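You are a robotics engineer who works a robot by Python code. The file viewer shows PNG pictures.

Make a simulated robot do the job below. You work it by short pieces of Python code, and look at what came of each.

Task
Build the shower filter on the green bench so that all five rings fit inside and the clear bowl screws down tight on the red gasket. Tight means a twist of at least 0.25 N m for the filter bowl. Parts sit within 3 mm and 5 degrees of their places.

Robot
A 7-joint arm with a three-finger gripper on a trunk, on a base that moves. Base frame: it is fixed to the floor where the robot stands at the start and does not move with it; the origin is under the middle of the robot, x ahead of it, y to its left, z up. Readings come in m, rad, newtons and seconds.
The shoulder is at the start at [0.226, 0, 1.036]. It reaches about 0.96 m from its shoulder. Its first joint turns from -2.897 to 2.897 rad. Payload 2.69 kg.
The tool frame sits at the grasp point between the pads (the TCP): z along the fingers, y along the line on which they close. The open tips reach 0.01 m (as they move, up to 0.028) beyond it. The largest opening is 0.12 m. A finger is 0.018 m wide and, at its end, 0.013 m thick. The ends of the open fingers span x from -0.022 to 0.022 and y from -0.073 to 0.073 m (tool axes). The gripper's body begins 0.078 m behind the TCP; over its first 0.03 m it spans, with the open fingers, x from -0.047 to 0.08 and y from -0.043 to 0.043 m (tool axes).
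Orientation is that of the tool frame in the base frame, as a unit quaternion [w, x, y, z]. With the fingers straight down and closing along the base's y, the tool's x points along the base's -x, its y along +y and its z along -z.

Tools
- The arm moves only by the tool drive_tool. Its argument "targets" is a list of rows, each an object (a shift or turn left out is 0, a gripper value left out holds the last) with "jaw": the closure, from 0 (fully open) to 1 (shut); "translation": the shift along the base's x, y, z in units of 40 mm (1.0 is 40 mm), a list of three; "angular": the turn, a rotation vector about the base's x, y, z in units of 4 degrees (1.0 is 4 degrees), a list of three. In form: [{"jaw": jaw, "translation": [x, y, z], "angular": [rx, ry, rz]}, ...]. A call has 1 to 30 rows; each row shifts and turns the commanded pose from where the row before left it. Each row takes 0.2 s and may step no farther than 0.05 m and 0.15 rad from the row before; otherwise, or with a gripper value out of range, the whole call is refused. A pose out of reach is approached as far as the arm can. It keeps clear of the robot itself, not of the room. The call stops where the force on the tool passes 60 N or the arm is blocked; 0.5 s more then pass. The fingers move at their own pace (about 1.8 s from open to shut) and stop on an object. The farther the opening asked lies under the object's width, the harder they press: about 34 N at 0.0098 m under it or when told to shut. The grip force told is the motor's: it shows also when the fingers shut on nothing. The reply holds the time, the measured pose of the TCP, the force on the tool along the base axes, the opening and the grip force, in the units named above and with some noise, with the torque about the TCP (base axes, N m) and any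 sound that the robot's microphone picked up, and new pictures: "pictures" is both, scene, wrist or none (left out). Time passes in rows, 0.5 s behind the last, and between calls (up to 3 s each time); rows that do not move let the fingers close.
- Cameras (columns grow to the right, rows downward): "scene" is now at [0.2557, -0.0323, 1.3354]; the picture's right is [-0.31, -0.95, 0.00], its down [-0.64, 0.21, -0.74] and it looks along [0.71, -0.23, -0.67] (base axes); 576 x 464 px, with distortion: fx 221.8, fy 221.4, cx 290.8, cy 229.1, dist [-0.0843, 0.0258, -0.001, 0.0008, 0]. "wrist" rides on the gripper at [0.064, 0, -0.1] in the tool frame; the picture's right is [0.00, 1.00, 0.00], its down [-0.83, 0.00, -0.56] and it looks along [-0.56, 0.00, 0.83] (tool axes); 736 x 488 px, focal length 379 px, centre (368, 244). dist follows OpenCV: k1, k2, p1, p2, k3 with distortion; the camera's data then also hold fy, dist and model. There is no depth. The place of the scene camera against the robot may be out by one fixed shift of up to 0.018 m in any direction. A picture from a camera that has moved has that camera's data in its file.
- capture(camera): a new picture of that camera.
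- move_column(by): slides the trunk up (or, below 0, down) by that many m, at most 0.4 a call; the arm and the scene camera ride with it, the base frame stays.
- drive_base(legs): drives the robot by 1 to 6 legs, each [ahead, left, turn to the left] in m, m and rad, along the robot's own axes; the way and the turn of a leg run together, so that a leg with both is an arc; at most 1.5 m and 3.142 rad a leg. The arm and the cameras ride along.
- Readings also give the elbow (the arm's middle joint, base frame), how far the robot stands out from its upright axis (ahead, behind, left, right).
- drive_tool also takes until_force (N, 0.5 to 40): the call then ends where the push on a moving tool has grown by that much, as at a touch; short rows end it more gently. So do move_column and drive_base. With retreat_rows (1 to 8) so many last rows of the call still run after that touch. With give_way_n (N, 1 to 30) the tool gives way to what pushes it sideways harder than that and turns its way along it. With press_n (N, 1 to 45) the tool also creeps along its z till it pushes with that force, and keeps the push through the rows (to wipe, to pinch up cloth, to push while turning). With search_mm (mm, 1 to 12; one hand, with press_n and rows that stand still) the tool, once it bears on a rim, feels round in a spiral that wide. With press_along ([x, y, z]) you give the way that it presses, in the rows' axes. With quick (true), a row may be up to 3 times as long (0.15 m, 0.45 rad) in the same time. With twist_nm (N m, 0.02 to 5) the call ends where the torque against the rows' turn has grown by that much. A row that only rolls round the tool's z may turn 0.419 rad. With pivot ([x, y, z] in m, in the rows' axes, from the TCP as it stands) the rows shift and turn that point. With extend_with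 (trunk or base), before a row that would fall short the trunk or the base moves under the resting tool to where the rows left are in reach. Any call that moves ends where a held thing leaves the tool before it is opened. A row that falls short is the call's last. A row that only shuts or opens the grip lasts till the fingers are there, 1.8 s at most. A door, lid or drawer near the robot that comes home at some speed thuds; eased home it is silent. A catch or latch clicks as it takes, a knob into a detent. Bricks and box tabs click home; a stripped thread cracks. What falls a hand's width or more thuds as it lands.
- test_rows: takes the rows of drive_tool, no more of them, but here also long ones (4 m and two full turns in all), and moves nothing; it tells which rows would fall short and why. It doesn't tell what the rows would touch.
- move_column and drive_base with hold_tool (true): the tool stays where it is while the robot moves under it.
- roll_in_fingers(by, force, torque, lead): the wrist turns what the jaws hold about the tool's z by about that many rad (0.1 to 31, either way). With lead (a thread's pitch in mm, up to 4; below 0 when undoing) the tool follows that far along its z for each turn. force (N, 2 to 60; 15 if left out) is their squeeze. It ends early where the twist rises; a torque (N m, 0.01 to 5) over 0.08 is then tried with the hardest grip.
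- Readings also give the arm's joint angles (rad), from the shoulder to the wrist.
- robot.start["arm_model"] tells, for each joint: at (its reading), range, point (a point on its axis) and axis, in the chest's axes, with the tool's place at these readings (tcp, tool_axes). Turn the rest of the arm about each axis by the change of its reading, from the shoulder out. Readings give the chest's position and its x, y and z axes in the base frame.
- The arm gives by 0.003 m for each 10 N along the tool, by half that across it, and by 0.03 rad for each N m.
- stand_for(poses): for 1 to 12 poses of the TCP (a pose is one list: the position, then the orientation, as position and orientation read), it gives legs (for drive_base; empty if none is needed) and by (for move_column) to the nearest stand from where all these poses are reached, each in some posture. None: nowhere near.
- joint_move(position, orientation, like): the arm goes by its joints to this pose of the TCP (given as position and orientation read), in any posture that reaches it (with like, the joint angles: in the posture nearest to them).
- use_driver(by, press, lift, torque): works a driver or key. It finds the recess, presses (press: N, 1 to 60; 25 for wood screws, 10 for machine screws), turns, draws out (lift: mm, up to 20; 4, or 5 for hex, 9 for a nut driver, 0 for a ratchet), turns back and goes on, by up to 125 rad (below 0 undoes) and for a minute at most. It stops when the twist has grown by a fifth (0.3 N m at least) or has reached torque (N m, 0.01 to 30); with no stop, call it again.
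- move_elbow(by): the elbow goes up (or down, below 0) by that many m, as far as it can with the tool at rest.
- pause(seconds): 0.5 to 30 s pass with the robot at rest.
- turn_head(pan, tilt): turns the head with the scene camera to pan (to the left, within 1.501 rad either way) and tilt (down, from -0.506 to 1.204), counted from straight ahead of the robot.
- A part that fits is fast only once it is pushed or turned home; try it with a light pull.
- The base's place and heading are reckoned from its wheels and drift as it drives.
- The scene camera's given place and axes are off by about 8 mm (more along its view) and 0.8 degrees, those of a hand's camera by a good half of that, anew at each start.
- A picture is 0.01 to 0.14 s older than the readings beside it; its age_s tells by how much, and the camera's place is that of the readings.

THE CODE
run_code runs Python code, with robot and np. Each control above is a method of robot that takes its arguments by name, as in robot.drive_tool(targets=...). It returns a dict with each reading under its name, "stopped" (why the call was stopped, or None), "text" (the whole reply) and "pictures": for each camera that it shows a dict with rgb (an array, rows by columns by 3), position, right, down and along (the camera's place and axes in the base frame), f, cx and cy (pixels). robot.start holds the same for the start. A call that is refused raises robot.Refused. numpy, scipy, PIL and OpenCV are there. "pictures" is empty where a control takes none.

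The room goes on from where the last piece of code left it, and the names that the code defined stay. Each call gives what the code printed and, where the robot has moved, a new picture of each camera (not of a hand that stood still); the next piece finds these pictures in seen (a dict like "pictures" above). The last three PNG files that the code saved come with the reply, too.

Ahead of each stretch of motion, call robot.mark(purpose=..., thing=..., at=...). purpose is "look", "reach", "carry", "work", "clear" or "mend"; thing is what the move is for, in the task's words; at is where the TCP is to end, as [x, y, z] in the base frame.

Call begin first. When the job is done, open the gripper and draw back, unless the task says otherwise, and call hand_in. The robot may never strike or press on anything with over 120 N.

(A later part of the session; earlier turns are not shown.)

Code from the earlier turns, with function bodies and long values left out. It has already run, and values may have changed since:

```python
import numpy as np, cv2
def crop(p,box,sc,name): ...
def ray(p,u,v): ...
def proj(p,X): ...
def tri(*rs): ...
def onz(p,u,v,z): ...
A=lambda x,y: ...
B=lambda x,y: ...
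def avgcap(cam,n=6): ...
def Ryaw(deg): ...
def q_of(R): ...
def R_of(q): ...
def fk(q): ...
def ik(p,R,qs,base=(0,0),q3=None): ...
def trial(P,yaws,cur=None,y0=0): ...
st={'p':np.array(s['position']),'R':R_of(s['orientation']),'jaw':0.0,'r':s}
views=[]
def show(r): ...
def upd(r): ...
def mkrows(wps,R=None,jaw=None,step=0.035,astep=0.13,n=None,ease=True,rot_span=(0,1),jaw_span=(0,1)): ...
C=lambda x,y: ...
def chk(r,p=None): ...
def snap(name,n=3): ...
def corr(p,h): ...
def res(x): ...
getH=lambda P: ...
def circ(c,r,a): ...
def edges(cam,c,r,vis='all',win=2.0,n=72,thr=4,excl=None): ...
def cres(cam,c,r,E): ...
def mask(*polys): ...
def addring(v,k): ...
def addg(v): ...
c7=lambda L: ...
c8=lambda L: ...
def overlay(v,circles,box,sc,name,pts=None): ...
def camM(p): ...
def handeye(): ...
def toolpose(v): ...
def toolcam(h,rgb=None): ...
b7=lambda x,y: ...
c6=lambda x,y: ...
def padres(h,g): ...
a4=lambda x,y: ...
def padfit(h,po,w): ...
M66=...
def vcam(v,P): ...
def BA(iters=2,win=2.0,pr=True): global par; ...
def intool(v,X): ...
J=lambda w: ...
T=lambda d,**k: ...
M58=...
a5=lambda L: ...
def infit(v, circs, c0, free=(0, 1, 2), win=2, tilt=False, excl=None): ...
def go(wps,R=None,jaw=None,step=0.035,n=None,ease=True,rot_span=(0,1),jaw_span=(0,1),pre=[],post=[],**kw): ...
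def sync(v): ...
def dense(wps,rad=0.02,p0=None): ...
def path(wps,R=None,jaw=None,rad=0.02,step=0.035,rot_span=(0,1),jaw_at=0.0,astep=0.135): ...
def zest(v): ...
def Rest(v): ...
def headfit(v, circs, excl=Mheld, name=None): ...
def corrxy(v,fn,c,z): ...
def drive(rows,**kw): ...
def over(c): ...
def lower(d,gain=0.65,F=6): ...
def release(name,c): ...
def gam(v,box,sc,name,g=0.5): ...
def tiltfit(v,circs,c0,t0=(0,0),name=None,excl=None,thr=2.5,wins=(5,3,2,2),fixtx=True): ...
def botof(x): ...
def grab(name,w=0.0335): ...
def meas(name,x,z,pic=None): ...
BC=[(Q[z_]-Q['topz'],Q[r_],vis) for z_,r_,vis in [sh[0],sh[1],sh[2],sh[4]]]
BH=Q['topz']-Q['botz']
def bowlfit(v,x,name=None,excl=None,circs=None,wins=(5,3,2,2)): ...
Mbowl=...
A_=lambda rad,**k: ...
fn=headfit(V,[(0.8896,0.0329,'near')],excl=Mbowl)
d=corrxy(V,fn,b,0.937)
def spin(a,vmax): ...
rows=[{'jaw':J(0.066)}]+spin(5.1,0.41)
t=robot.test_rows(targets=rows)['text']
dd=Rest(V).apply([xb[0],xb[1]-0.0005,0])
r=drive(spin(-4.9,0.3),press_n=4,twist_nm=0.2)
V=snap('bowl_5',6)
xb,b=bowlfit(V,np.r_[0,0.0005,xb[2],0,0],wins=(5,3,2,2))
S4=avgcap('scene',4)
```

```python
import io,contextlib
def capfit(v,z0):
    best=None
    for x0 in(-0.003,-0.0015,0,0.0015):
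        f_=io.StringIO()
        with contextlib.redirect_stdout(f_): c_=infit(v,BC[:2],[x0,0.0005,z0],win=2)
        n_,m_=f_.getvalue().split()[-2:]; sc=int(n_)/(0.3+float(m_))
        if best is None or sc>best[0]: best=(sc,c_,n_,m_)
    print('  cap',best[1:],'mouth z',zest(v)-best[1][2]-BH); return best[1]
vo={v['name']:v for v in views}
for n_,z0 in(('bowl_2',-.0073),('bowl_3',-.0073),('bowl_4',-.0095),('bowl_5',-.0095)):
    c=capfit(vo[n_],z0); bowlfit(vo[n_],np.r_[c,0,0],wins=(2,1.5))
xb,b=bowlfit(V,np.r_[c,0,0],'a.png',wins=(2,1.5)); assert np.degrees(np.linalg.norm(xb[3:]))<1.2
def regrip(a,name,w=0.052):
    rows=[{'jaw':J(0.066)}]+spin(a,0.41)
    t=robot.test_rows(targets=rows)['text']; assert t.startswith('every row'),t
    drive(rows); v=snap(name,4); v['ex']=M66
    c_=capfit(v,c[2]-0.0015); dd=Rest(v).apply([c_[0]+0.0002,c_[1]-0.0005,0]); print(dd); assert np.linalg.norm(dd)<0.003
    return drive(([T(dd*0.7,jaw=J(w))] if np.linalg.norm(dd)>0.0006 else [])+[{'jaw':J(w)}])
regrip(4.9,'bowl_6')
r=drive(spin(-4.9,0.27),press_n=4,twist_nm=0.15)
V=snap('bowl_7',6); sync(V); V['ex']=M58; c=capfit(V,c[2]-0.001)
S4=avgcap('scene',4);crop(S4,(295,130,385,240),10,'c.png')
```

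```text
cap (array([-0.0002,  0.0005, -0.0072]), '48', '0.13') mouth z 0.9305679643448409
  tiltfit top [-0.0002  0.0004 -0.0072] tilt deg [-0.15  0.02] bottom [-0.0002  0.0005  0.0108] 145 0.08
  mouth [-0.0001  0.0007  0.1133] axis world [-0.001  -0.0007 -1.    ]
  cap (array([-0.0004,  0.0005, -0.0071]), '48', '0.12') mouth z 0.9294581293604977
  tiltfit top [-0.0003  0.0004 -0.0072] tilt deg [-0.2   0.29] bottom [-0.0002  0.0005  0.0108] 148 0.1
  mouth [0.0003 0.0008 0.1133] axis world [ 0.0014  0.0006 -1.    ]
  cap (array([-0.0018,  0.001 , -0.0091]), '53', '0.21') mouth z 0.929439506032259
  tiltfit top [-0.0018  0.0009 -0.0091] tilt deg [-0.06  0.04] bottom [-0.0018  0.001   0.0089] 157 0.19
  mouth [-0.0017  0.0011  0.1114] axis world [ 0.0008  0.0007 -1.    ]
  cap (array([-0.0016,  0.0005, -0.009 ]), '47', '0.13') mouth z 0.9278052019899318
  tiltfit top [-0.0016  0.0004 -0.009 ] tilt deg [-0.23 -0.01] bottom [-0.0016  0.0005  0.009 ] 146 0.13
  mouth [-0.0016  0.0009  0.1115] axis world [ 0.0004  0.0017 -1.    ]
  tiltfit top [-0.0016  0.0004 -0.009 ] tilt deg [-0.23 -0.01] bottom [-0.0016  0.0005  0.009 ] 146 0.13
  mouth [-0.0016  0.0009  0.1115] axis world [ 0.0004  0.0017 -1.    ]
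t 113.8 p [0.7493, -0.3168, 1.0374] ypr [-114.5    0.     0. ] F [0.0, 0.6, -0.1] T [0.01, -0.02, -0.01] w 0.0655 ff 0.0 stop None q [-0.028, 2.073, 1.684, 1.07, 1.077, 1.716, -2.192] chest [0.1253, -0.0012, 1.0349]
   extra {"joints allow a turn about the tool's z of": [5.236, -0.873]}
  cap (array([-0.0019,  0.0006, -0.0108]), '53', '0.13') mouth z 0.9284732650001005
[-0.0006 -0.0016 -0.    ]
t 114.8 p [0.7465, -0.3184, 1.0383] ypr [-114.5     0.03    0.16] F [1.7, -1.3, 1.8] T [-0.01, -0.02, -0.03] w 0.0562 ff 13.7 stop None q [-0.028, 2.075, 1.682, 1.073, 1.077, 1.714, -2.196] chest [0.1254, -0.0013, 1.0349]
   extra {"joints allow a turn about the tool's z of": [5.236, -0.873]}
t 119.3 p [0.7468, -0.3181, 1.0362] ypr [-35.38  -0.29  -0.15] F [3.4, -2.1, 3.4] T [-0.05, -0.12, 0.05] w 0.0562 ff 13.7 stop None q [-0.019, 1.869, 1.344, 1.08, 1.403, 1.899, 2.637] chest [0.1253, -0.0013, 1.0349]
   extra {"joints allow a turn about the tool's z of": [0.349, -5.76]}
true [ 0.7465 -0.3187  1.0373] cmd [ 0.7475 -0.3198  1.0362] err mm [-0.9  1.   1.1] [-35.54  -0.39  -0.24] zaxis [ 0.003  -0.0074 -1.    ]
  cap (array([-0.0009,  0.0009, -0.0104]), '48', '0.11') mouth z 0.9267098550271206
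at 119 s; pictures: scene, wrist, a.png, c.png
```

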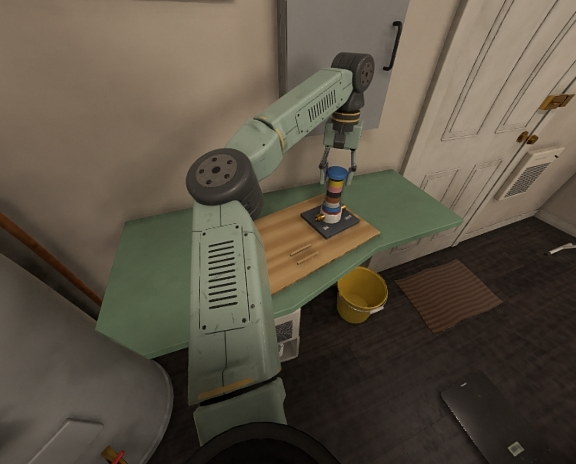

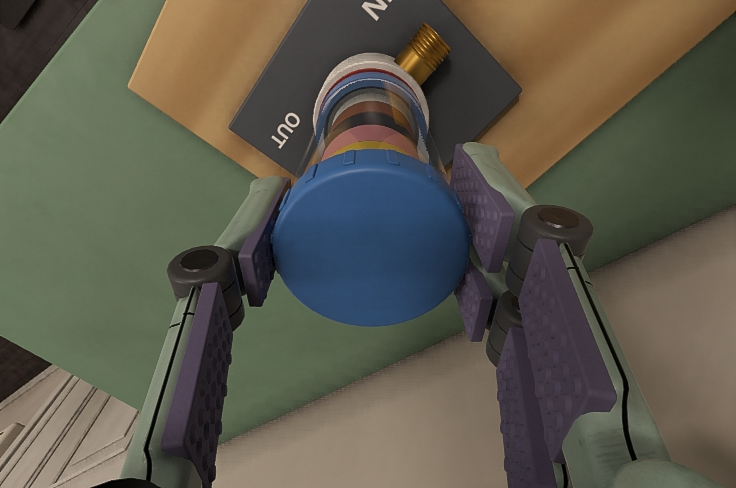

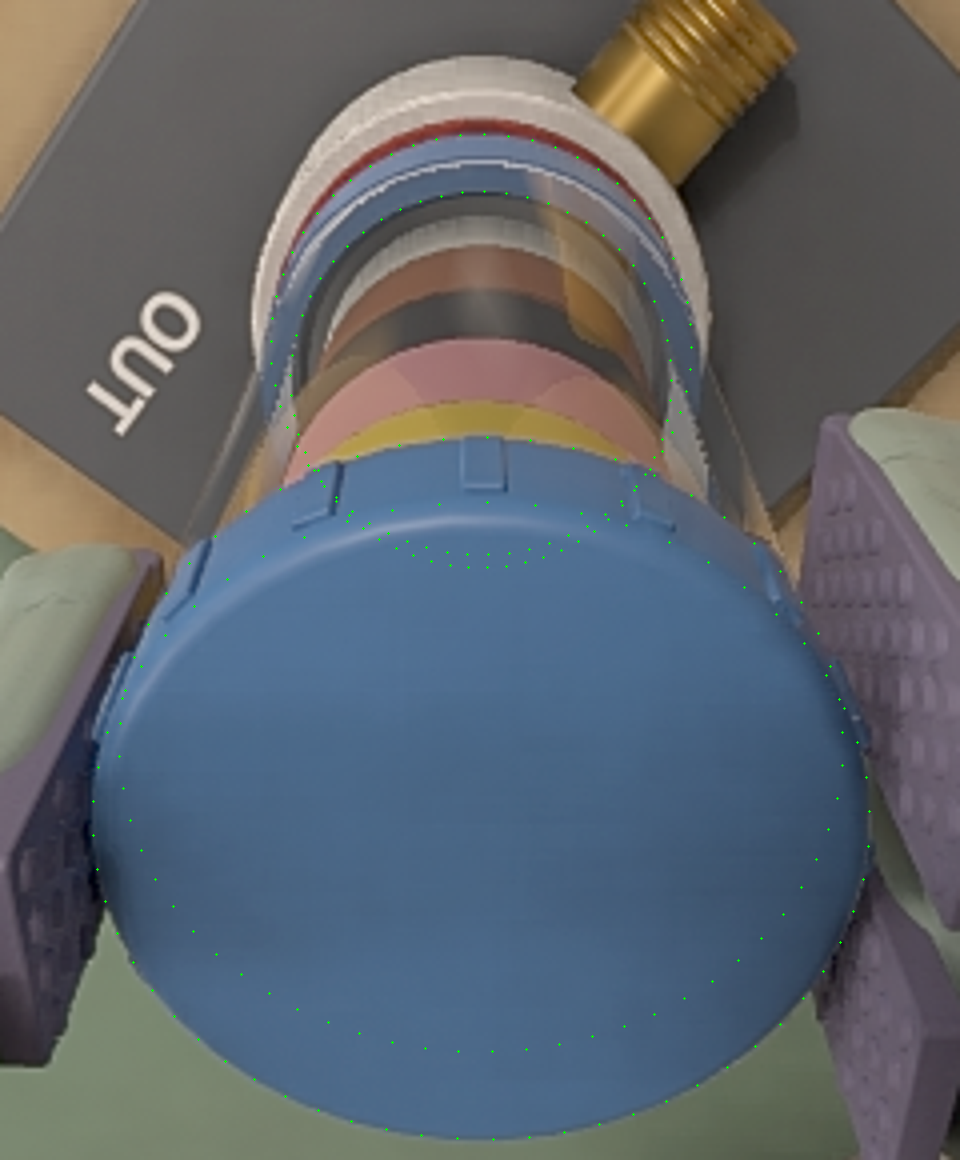

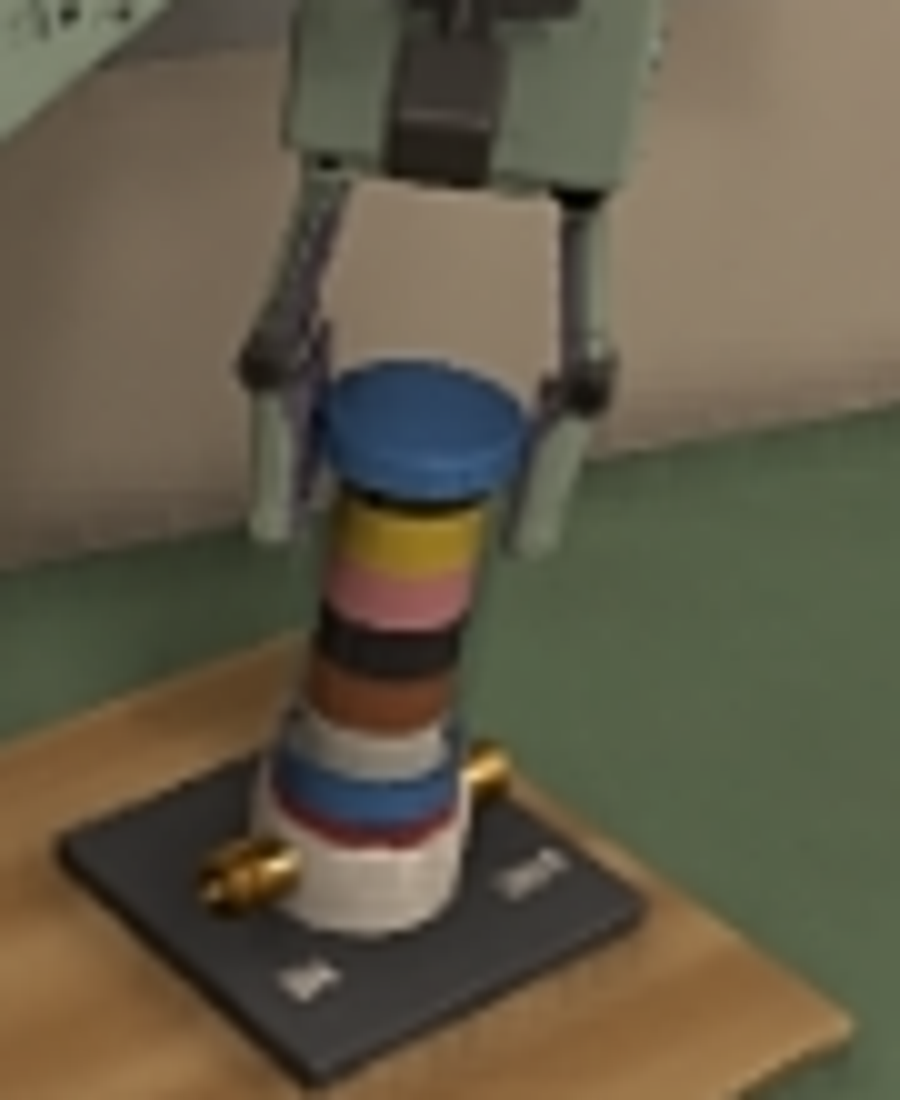

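```python
regrip(5.2,'bowl_8')
r=drive(spin(-5.3,0.2),press_n=3,twist_nm=0.15)
V=snap('bowl_9',6); sync(V); V['ex']=M58; c=capfit(V,c[2]-0.001)
S4=avgcap('scene',4);crop(S4,(295,130,385,240),10,'c.png')
```

```text
t 123.6 p [0.7461, -0.3179, 1.0339] ypr [-97.13   0.08  -0.09] F [-0.2, 0.3, 0.5] T [-0.01, 0.02, 0.02] w 0.0655 ff 0.1 stop None q [-0.03, 2.059, 1.665, 1.075, 1.094, 1.723, -2.506] chest [0.1253, -0.0012, 1.0348]
   extra {"joints allow a turn about the tool's z of": [5.585, -0.524]}
  cap (array([-0.0007,  0.0013, -0.0116]), '55', '0.13') mouth z 0.926045568706228
[ 0.0007 -0.0006 -0.    ]
t 124.6 p [0.7463, -0.318, 1.034] ypr [-97.13   0.08  -0.09] F [0.8, 0.4, 0.5] T [-0.01, -0.26, 0.01] w 0.0559 ff 14.1 stop None q [-0.03, 2.059, 1.665, 1.075, 1.096, 1.721, -2.506] chest [0.1253, -0.0012, 1.0348]
   extra {"joints allow a turn about the tool's z of": [5.585, -0.524]}
t 130.7 p [0.7471, -0.3188, 1.0332] ypr [-41.11  -0.15  -0.07] F [0.6, 0.0, -0.4] T [-0.02, 0.02, 0.04] w 0.0559 ff 13.2 stop None q [-0.016, 1.857, 1.333, 1.08, 1.419, 1.908, 2.735] chest [0.1253, -0.0012, 1.0347]
   extra {"joints allow a turn about the tool's z of": [0.175, -5.76]}
true [ 0.7459 -0.3173  1.0339] cmd [ 0.748  -0.3202  1.0332] err mm [-2.   2.9  0.7] [-41.16  -0.13  -0.12] zaxis [ 0.0004 -0.003  -1.    ]
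  cap (array([-0.0008,  0.0008, -0.0116]), '47', '0.12') mouth z 0.9248312095677255
at 131 s; pictures: scene, wrist, c.png
```

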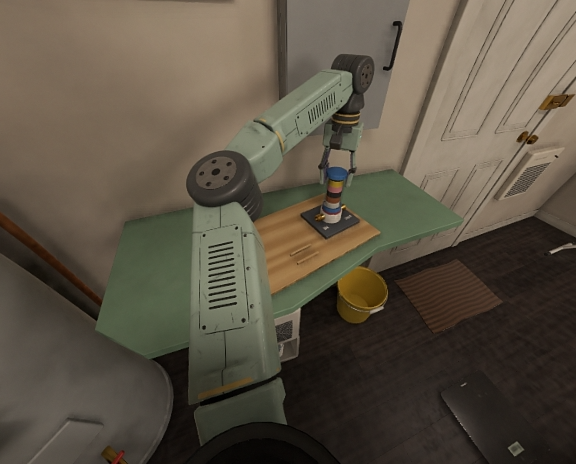

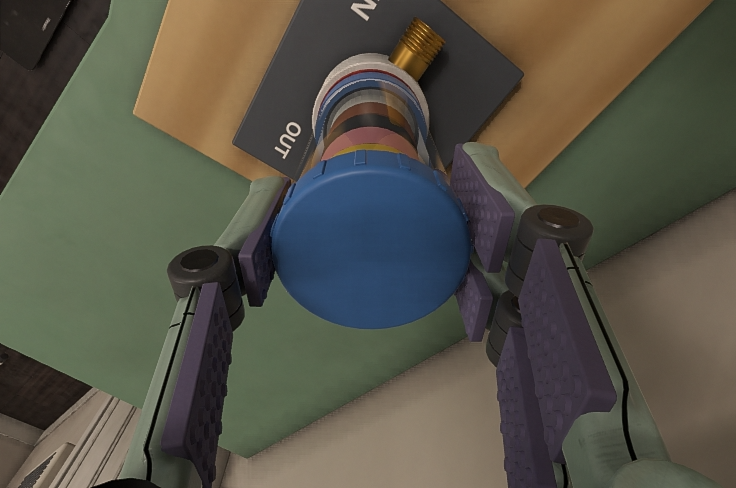

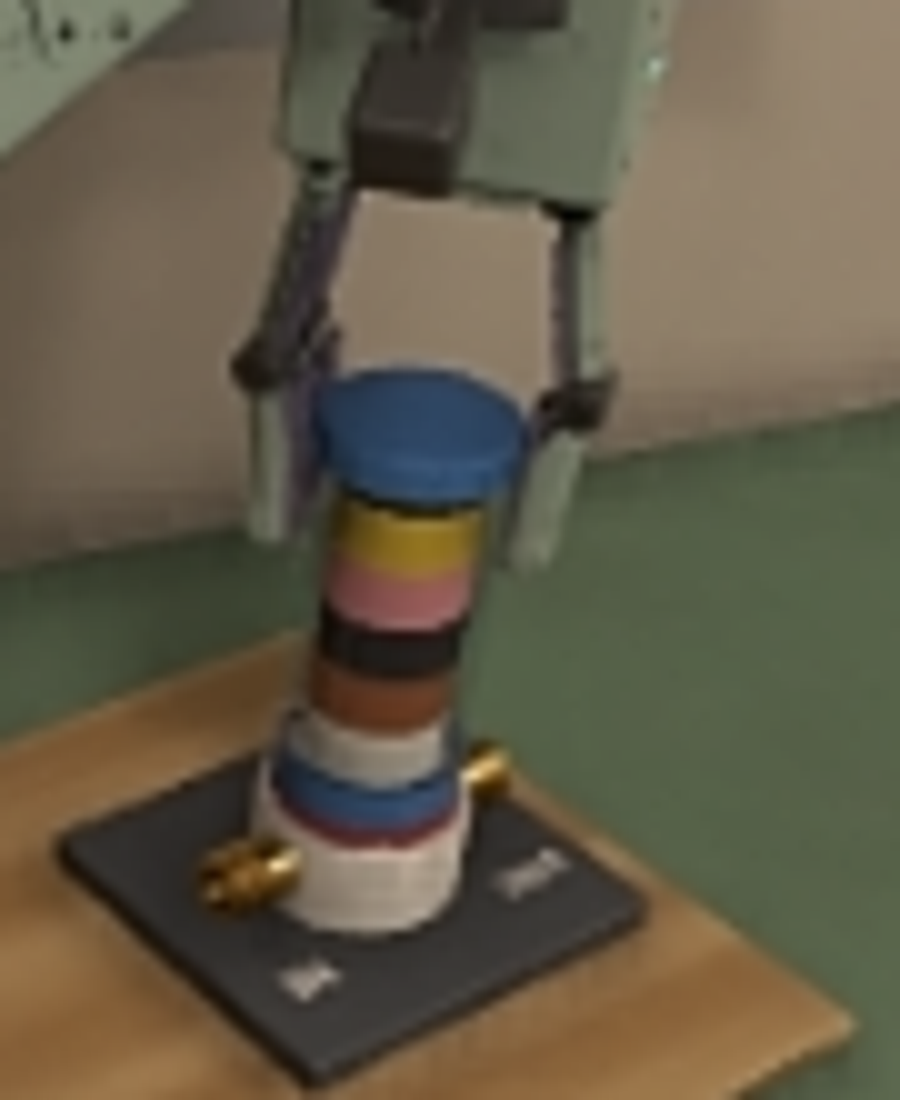

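```python
regrip(3.3,'bowl_10',w=0.050)
r=drive(spin(-3.0,0.11),twist_nm=0.15); print(r['text'])
V=snap('bowl_11',6); sync(V); V['ex']=M58; c=capfit(V,c[2]-0.0005)
S4=avgcap('scene',4);crop(S4,(295,130,385,240),10,'c.png')
```

```text
t 133.5 p [0.7463, -0.3184, 1.0324] ypr [148.31   0.08  -0.14] F [0.4, 0.4, -0.5] T [-0.01, 0.02, 0.02] w 0.0657 ff 0.1 stop None q [-0.035, 1.972, 1.522, 1.086, 1.236, 1.796, -0.545] chest [0.1253, -0.0012, 1.0348]
   extra {"joints allow a turn about the tool's z of": [3.491, -2.443]}
  cap (array([-0.0002,  0.0004, -0.0127]), '51', '0.14') mouth z 0.9251382240125946
[-0.      0.0001  0.    ]
t 134.3 p [0.7463, -0.3185, 1.0325] ypr [148.31   0.08  -0.14] F [0.2, 0.0, 0.3] T [0.0, -0.01, 0.02] w 0.0566 ff 21.0 stop None q [-0.035, 1.972, 1.522, 1.084, 1.236, 1.796, -0.545] chest [0.1253, -0.0012, 1.0348]
   extra {'mean force': [0.03, 0.01, -0.05], "joints allow a turn about the tool's z of": [3.491, -2.443]}
t 137.3 p [0.7467, -0.3185, 1.0323] ypr [83.03 -0.11 -0.4 ] F [-1.2, 0.2, 0.7] T [0.02, -0.33, -0.16] w 0.0559 ff 19.9 stop stopped in row 13: the torque grew by the amount asked; the commanded pose is now the measured one q [-0.031, 1.925, 1.445, 1.087, 1.312, 1.84, 0.581] chest [0.1253, -0.0012, 1.0348]
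   extra {"joints allow a turn about the tool's z of": [2.443, -3.665], 'stopped in row 13': 'the torque grew by the amount asked; the commanded pose is now the measured one'}
time: 137.3
position: [0.7467, -0.3185, 1.0323]
orientation: [0.003, -0.663, 0.749, -0.002]
force: [-1.2, 0.2, 0.7]
torque: [0.02, -0.33, -0.16]
gripper_width: 0.0559
finger_force: 19.9
joint angles: [-0.031, 1.925, 1.445, 1.087, 1.312, 1.84, 0.581]
elbow: [0.5636, -0.0255, 1.1638]
joints allow a turn about the tool's z of: [2.443, -3.665]
trunk travel left (down, up): [-0.611, 0.002]
robot x, y, heading: [0.0, 0.0009, 0.003]
stands out: [0.795, 0.306, 0.306, 0.406]
chest position: [0.1253, -0.0012, 1.0348]
chest axes: [[1.0, -0.0001, -0.0001], [0.0001, 1.0, -0.0001], [0.0001, 0.0001, 1.0]]
head pan, tilt: [-0.312, 0.733]
stopped in row 13: the torque grew by the amount asked; the commanded pose is now the measured one
true [ 0.7467 -0.3171  1.0333] cmd [ 0.748  -0.3202  1.0323] err mm [-1.3  3.1  1. ] [82.93 -0.25 -0.48] zaxis [ 0.0088  0.0033 -1.    ]
  cap (array([-0.0007,  0.0004, -0.0122]), '47', '0.12') mouth z 0.9246500104697849
at 137 s; pictures: scene, wrist, c.png
```

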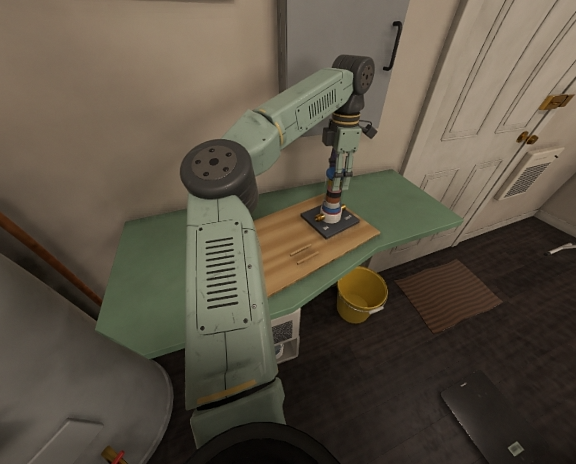

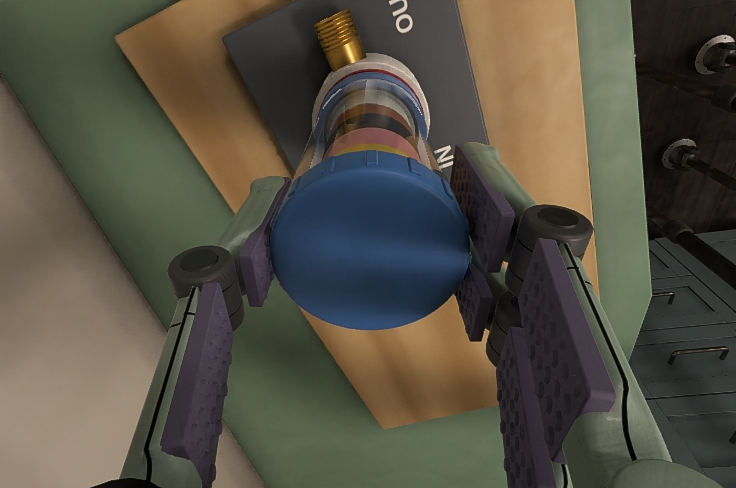

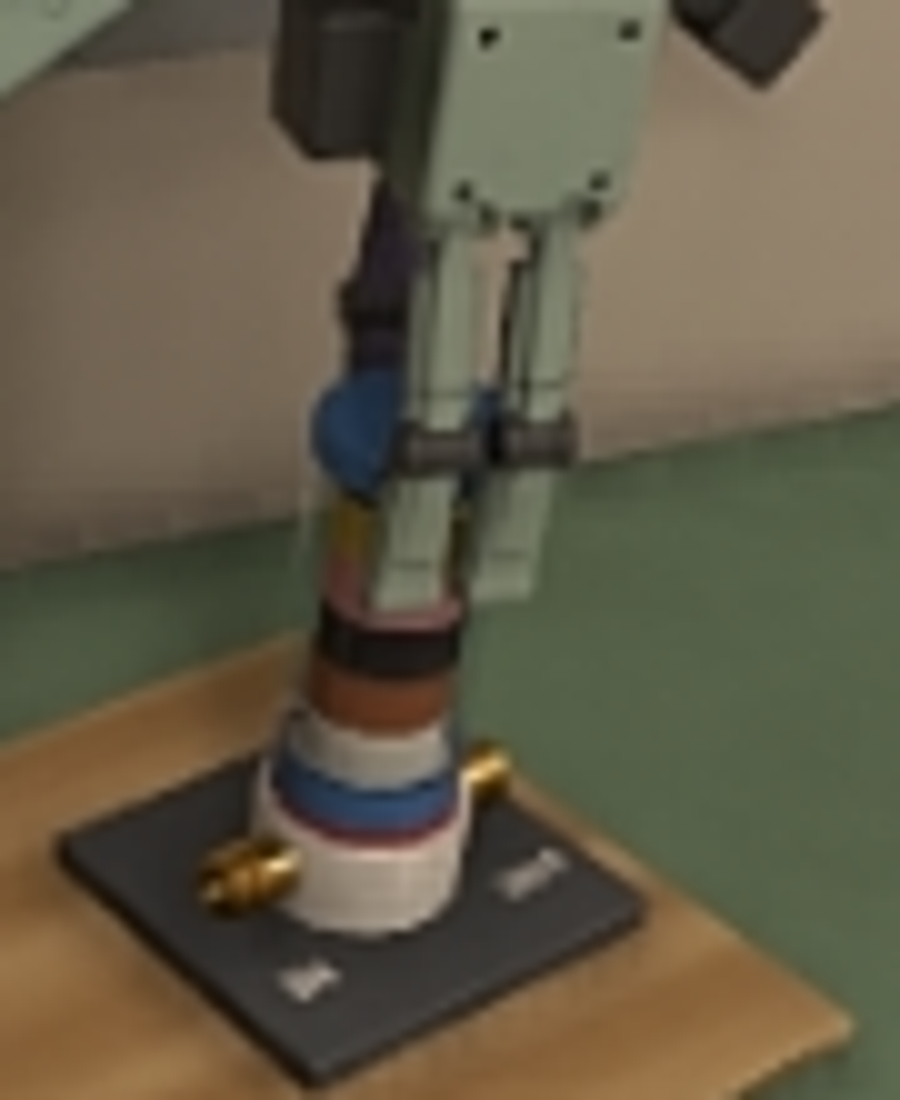

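```python
st['p']=np.array([0.7467,-0.3182,1.0326]);st['R']=R_of(r['orientation'])
log=[];step=0.02;tot=0
for i in range(12):
    n=max(2,int(np.ceil(step/0.02)))
    r=drive([A_(-step/n)]*n,twist_nm=0.6 if i==0 else 0.4); tot+=step; tz=r['torque'][2]; log.append((round(tot,3),tz,r['joint angles'][6]))
    if r['stopped'] or tz>=0.34 or 'sound' in r['text'] or 'crack' in r['text']: break
    if i>=2:
        k=max((log[-1][1]-log[-3][1])/(log[-1][0]-log[-3][0]),0.5); step=float(np.clip(0.8*(0.39-tz)/k,0.02,0.12))
    else: step=0.03
print(log); print(r['text'])
```

```text
t 137.8 p [0.7467, -0.3185, 1.0323] ypr [82.78 -0.18 -0.31] F [-1.5, 0.1, -0.3] T [-0.04, -0.38, 0.17] w 0.0559 ff 19.8 stop None q [-0.031, 1.925, 1.445, 1.086, 1.312, 1.84, 0.583] chest [0.1253, -0.0012, 1.0348]
   extra {"joints allow a turn about the tool's z of": [2.443, -3.665]}
t 138.4 p [0.7467, -0.3185, 1.0323] ypr [80.92 -0.17 -0.15] F [-0.5, 0.5, -0.5] T [-0.06, -0.37, 0.25] w 0.0559 ff 20.5 stop None q [-0.031, 1.923, 1.443, 1.086, 1.314, 1.84, 0.618] chest [0.1253, -0.0012, 1.0348]
   extra {"joints allow a turn about the tool's z of": [2.269, -3.665]}
t 138.9 p [0.7467, -0.3185, 1.0323] ypr [79.61 -0.18 -0.15] F [-1.5, 0.1, -0.3] T [-0.05, -0.35, 0.34] w 0.0559 ff 20.5 stop None q [-0.031, 1.923, 1.442, 1.086, 1.314, 1.841, 0.641] chest [0.1253, -0.0012, 1.0348]
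   extra {"joints allow a turn about the tool's z of": [2.269, -3.665]}
[(0.02, 0.17, 0.583), (0.05, 0.25, 0.618), (0.08, 0.34, 0.641)]
time: 138.9
position: [0.7467, -0.3185, 1.0323]
orientation: [0.002, -0.64, 0.768, 0.0]
force: [-1.5, 0.1, -0.3]
torque: [-0.05, -0.35, 0.34]
gripper_width: 0.0559
finger_force: 20.5
joint angles: [-0.031, 1.923, 1.442, 1.086, 1.314, 1.841, 0.641]
elbow: [0.5621, -0.0239, 1.1587]
joints allow a turn about the tool's z of: [2.269, -3.665]
trunk travel left (down, up): [-0.611, 0.002]
robot x, y, heading: [0.0, 0.0009, 0.003]
stands out: [0.795, 0.306, 0.306, 0.406]
chest position: [0.1253, -0.0012, 1.0348]
chest axes: [[1.0, 0.0, 0.0], [0.0, 1.0, 0.0], [0.0, 0.0, 1.0]]
head pan, tilt: [-0.312, 0.733]
at 139 s; pictures: scene, wrist
```

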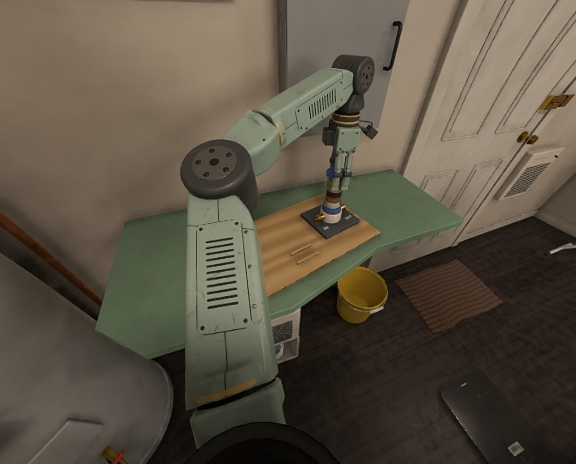

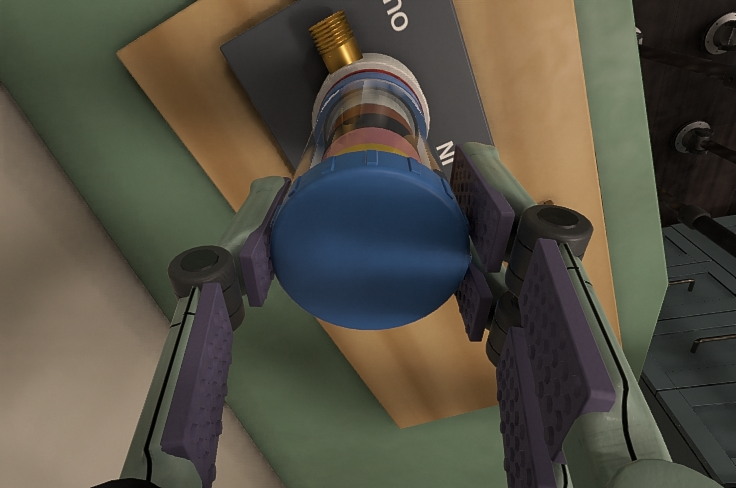

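```python
r=drive([A_(-0.012)]*2,twist_nm=0.3)
r=robot.pause(seconds=0.5); st['r']=r; print(r['text'])
V2_=snap('bowl_12',6)
a=np.vstack([V['rgb'][135:185,300:445],V2_['rgb'][135:185,300:445]]); crop(a,(0,0,145,100),8,'a.png')
```

```text
t 139.6 p [0.7467, -0.3184, 1.0323] ypr [78.07 -0.02 -0.16] F [0.4, 0.1, 0.5] T [0.14, 0.31, 0.4] w 0.0559 ff 19.6 stop None q [-0.03, 1.922, 1.44, 1.084, 1.316, 1.843, 0.667] chest [0.1253, -0.0012, 1.0348]
   extra {"joints allow a turn about the tool's z of": [2.269, -3.665]}
time: 140.1
position: [0.7467, -0.3184, 1.0324]
orientation: [0.002, -0.628, 0.778, -0.001]
force: [0.8, -0.5, 0.4]
mean force: [-0.2, 0.28, 0.24]
torque: [0.11, 0.33, 0.3]
gripper_width: 0.0559
finger_force: 19.9
joint angles: [-0.03, 1.922, 1.44, 1.084, 1.316, 1.843, 0.67]
elbow: [0.5637, -0.0263, 1.161]
trunk travel left (down, up): [-0.611, 0.002]
robot x, y, heading: [0.0, 0.0009, 0.003]
stands out: [0.795, 0.306, 0.306, 0.406]
chest position: [0.1253, -0.0012, 1.0348]
chest axes: [[1.0, 0.0, 0.0], [0.0, 1.0, 0.0], [0.0, 0.0, 1.0]]
head pan, tilt: [-0.312, 0.733]
at 140 s; pictures: scene, wrist, a.png
```

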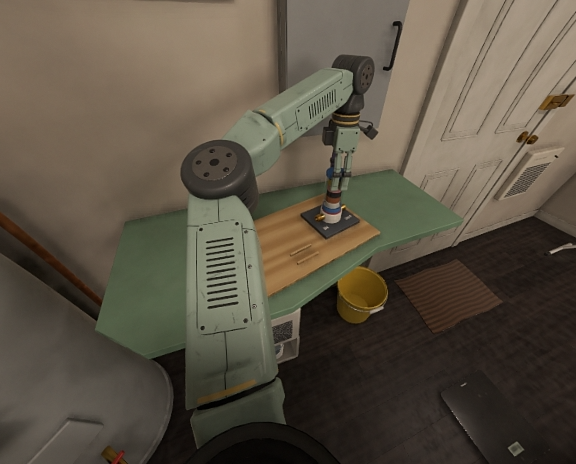

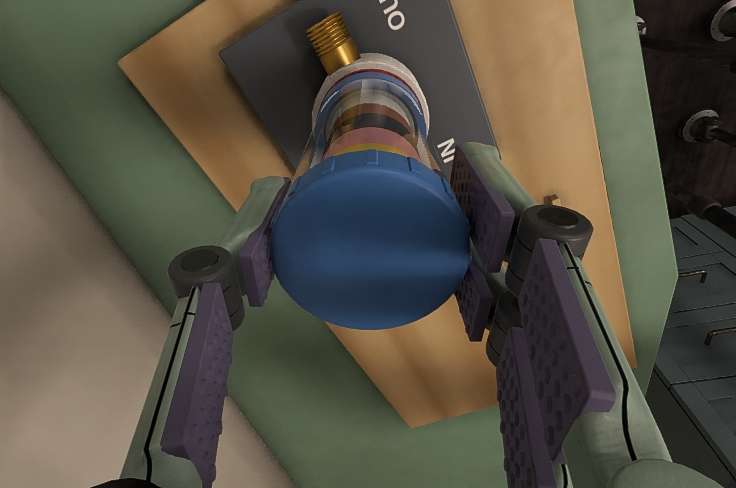

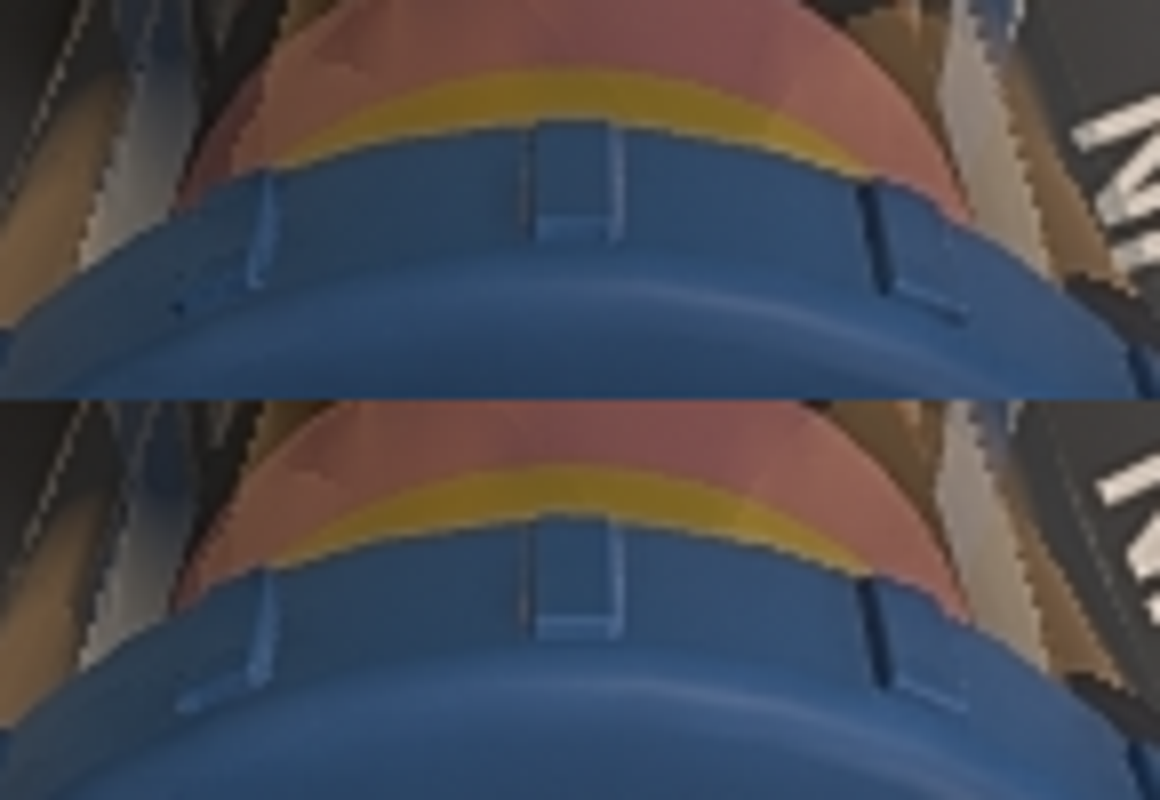

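```python
r=drive([A_(-0.013)]*2,twist_nm=0.3)
r=robot.pause(seconds=0.6); st['r']=r; print(r['text'])
```

```text
t 140.8 p [0.7468, -0.3184, 1.0324] ypr [76.76 -0.09 -0.07] F [0.7, 0.4, 0.7] T [0.06, 0.22, 0.48] w 0.0559 ff 20.1 stop None q [-0.03, 1.92, 1.438, 1.082, 1.316, 1.845, 0.691] chest [0.1253, -0.0012, 1.0348]
   extra {"joints allow a turn about the tool's z of": [2.269, -3.665]}
time: 141.4
position: [0.7468, -0.3184, 1.0324]
orientation: [0.001, -0.619, 0.785, 0.0]
force: [-0.9, 1.2, -0.5]
mean force: [0.14, 0.38, 0.31]
torque: [-0.07, -0.32, 0.38]
gripper_width: 0.0559
finger_force: 19.8
joint angles: [-0.03, 1.92, 1.438, 1.082, 1.316, 1.845, 0.695]
elbow: [0.5628, -0.0265, 1.165]
trunk travel left (down, up): [-0.611, 0.002]
robot x, y, heading: [0.0, 0.0009, 0.003]
stands out: [0.796, 0.306, 0.306, 0.406]
chest position: [0.1253, -0.0012, 1.0348]
chest axes: [[1.0, 0.0, 0.0], [0.0, 1.0, 0.0], [0.0, 0.0, 1.0]]
head pan, tilt: [-0.312, 0.733]
at 141 s; pictures: scene, wrist
```

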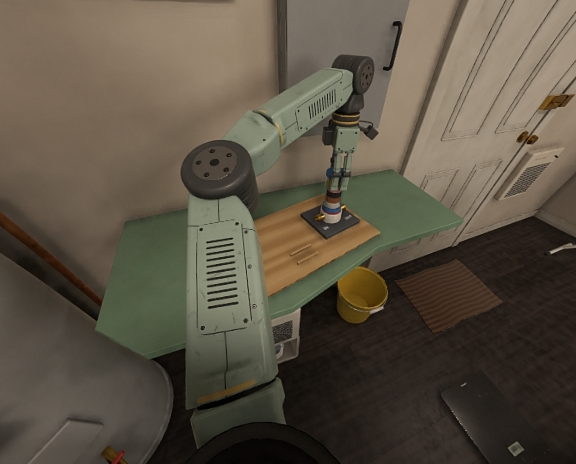

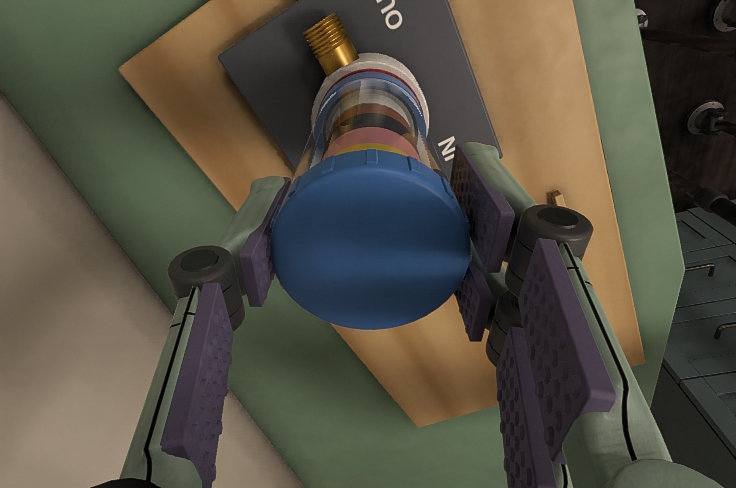

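```python
robot.mark(purpose='clear',thing='clear bowl',at=[0.61,-0.33,1.12])
rows=[{'jaw':J(0.068)}]+path([[0.7467,-0.3182,1.12],[0.61,-0.33,1.12]],jaw=0.0,rad=0.03)
t=robot.test_rows(targets=rows)['text']; assert t.startswith('every row'),t
r=drive(rows); print(r['text'])
S5=avgcap('scene',8);crop(S5,(285,150,385,245),11,'c.png')
V=snap('end',4);crop(V,(0,0,368,400),3,'a.png')
```

```text
t 144.3 p [0.6098, -0.3297, 1.1203] ypr [76.1  -0.11 -0.23] F [0.2, -0.2, 0.1] T [-0.04, 0.0, 0.03] w 0.1197 ff 0.0 stop None q [-0.099, 2.07, 1.265, 1.389, 1.105, 1.925, 0.36] chest [0.1253, -0.0012, 1.0348]
   extra {"joints allow a turn about the tool's z of": [2.618, -3.316]}
time: 144.3
position: [0.6098, -0.3297, 1.1203]
orientation: [0.002, -0.616, 0.787, -0.001]
force: [0.2, -0.2, 0.1]
torque: [-0.04, 0.0, 0.03]
gripper_width: 0.1197
finger_force: 0.0
joint angles: [-0.099, 2.07, 1.265, 1.389, 1.105, 1.925, 0.36]
elbow: [0.5399, -0.0021, 1.2173]
joints allow a turn about the tool's z of: [2.618, -3.316]
trunk travel left (down, up): [-0.611, 0.002]
robot x, y, heading: [0.0, 0.0009, 0.003]
stands out: [0.69, 0.306, 0.306, 0.416]
chest position: [0.1253, -0.0012, 1.0348]
chest axes: [[1.0, 0.0, 0.0], [0.0, 1.0, 0.0], [0.0, 0.0, 1.0]]
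head pan, tilt: [-0.312, 0.733]
at 144 s; pictures: scene, wrist, c.png, a.png
```

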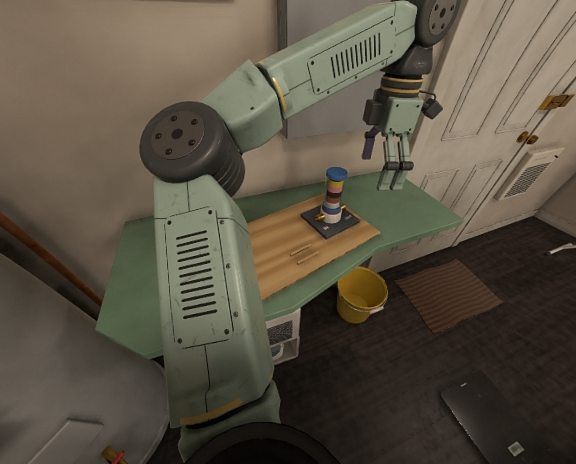

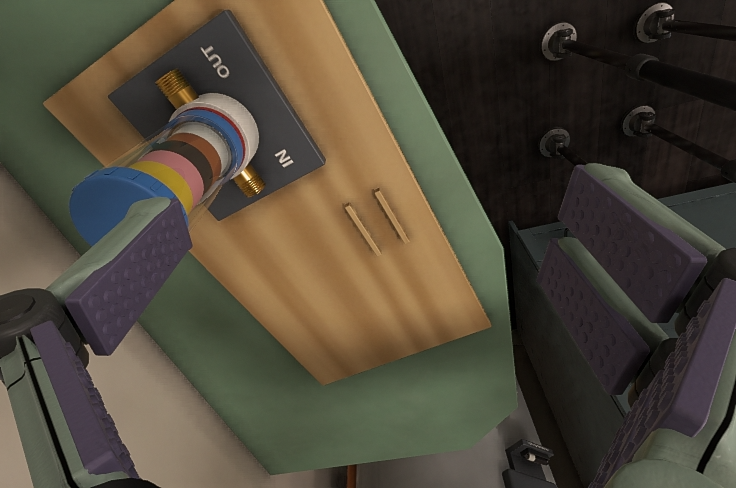

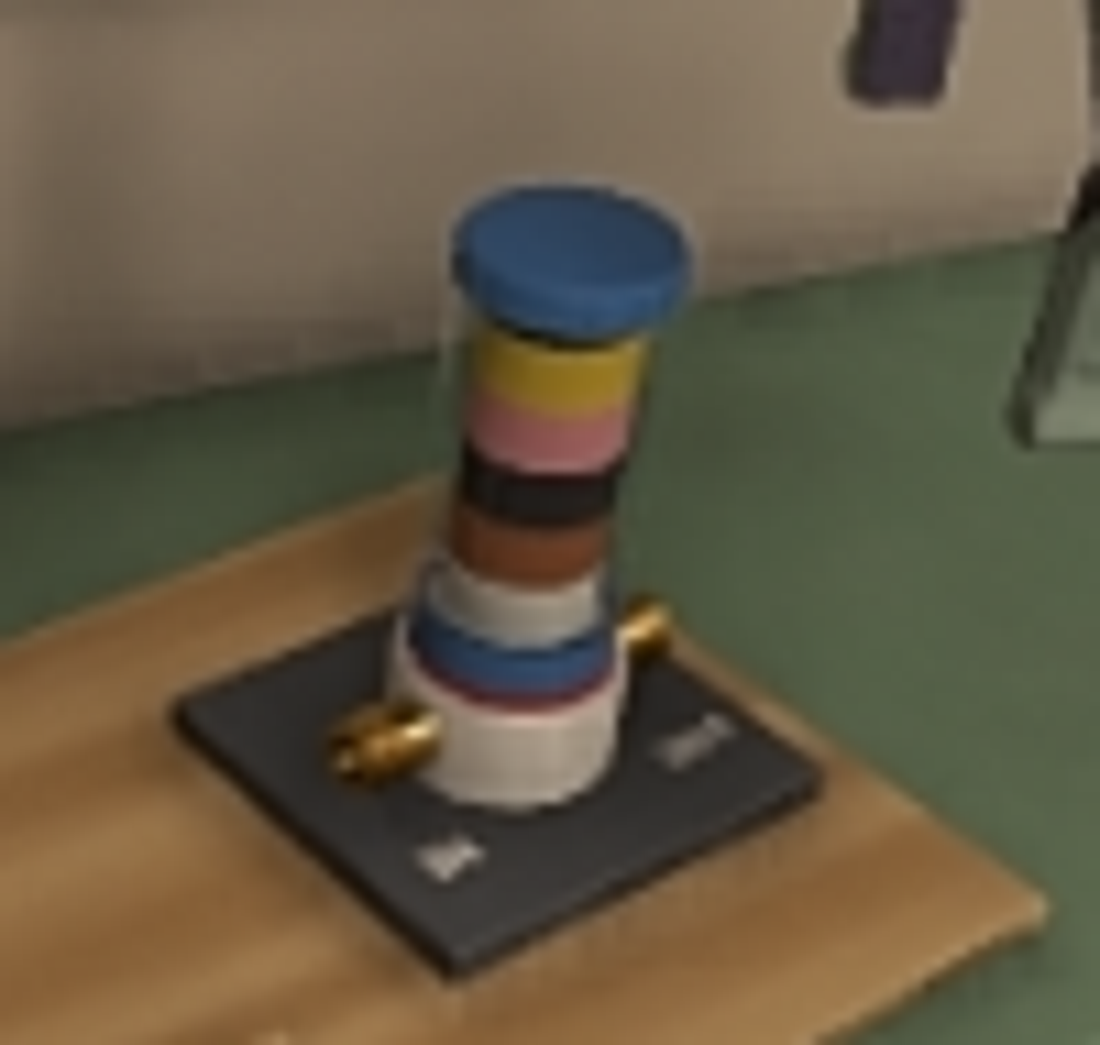

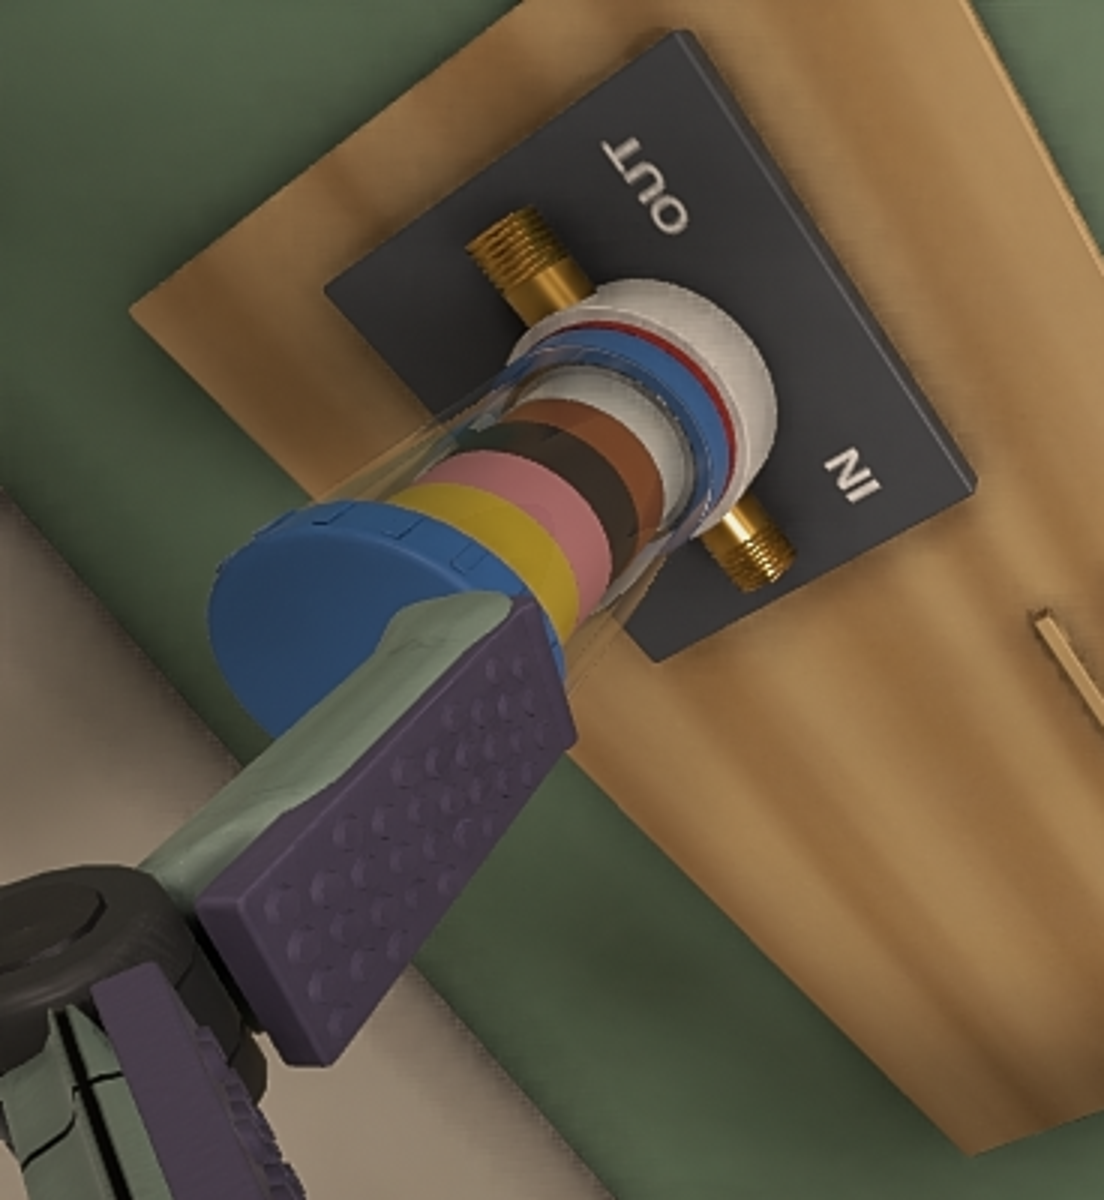

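Request:
hand_in()

```text
Handed in.
```

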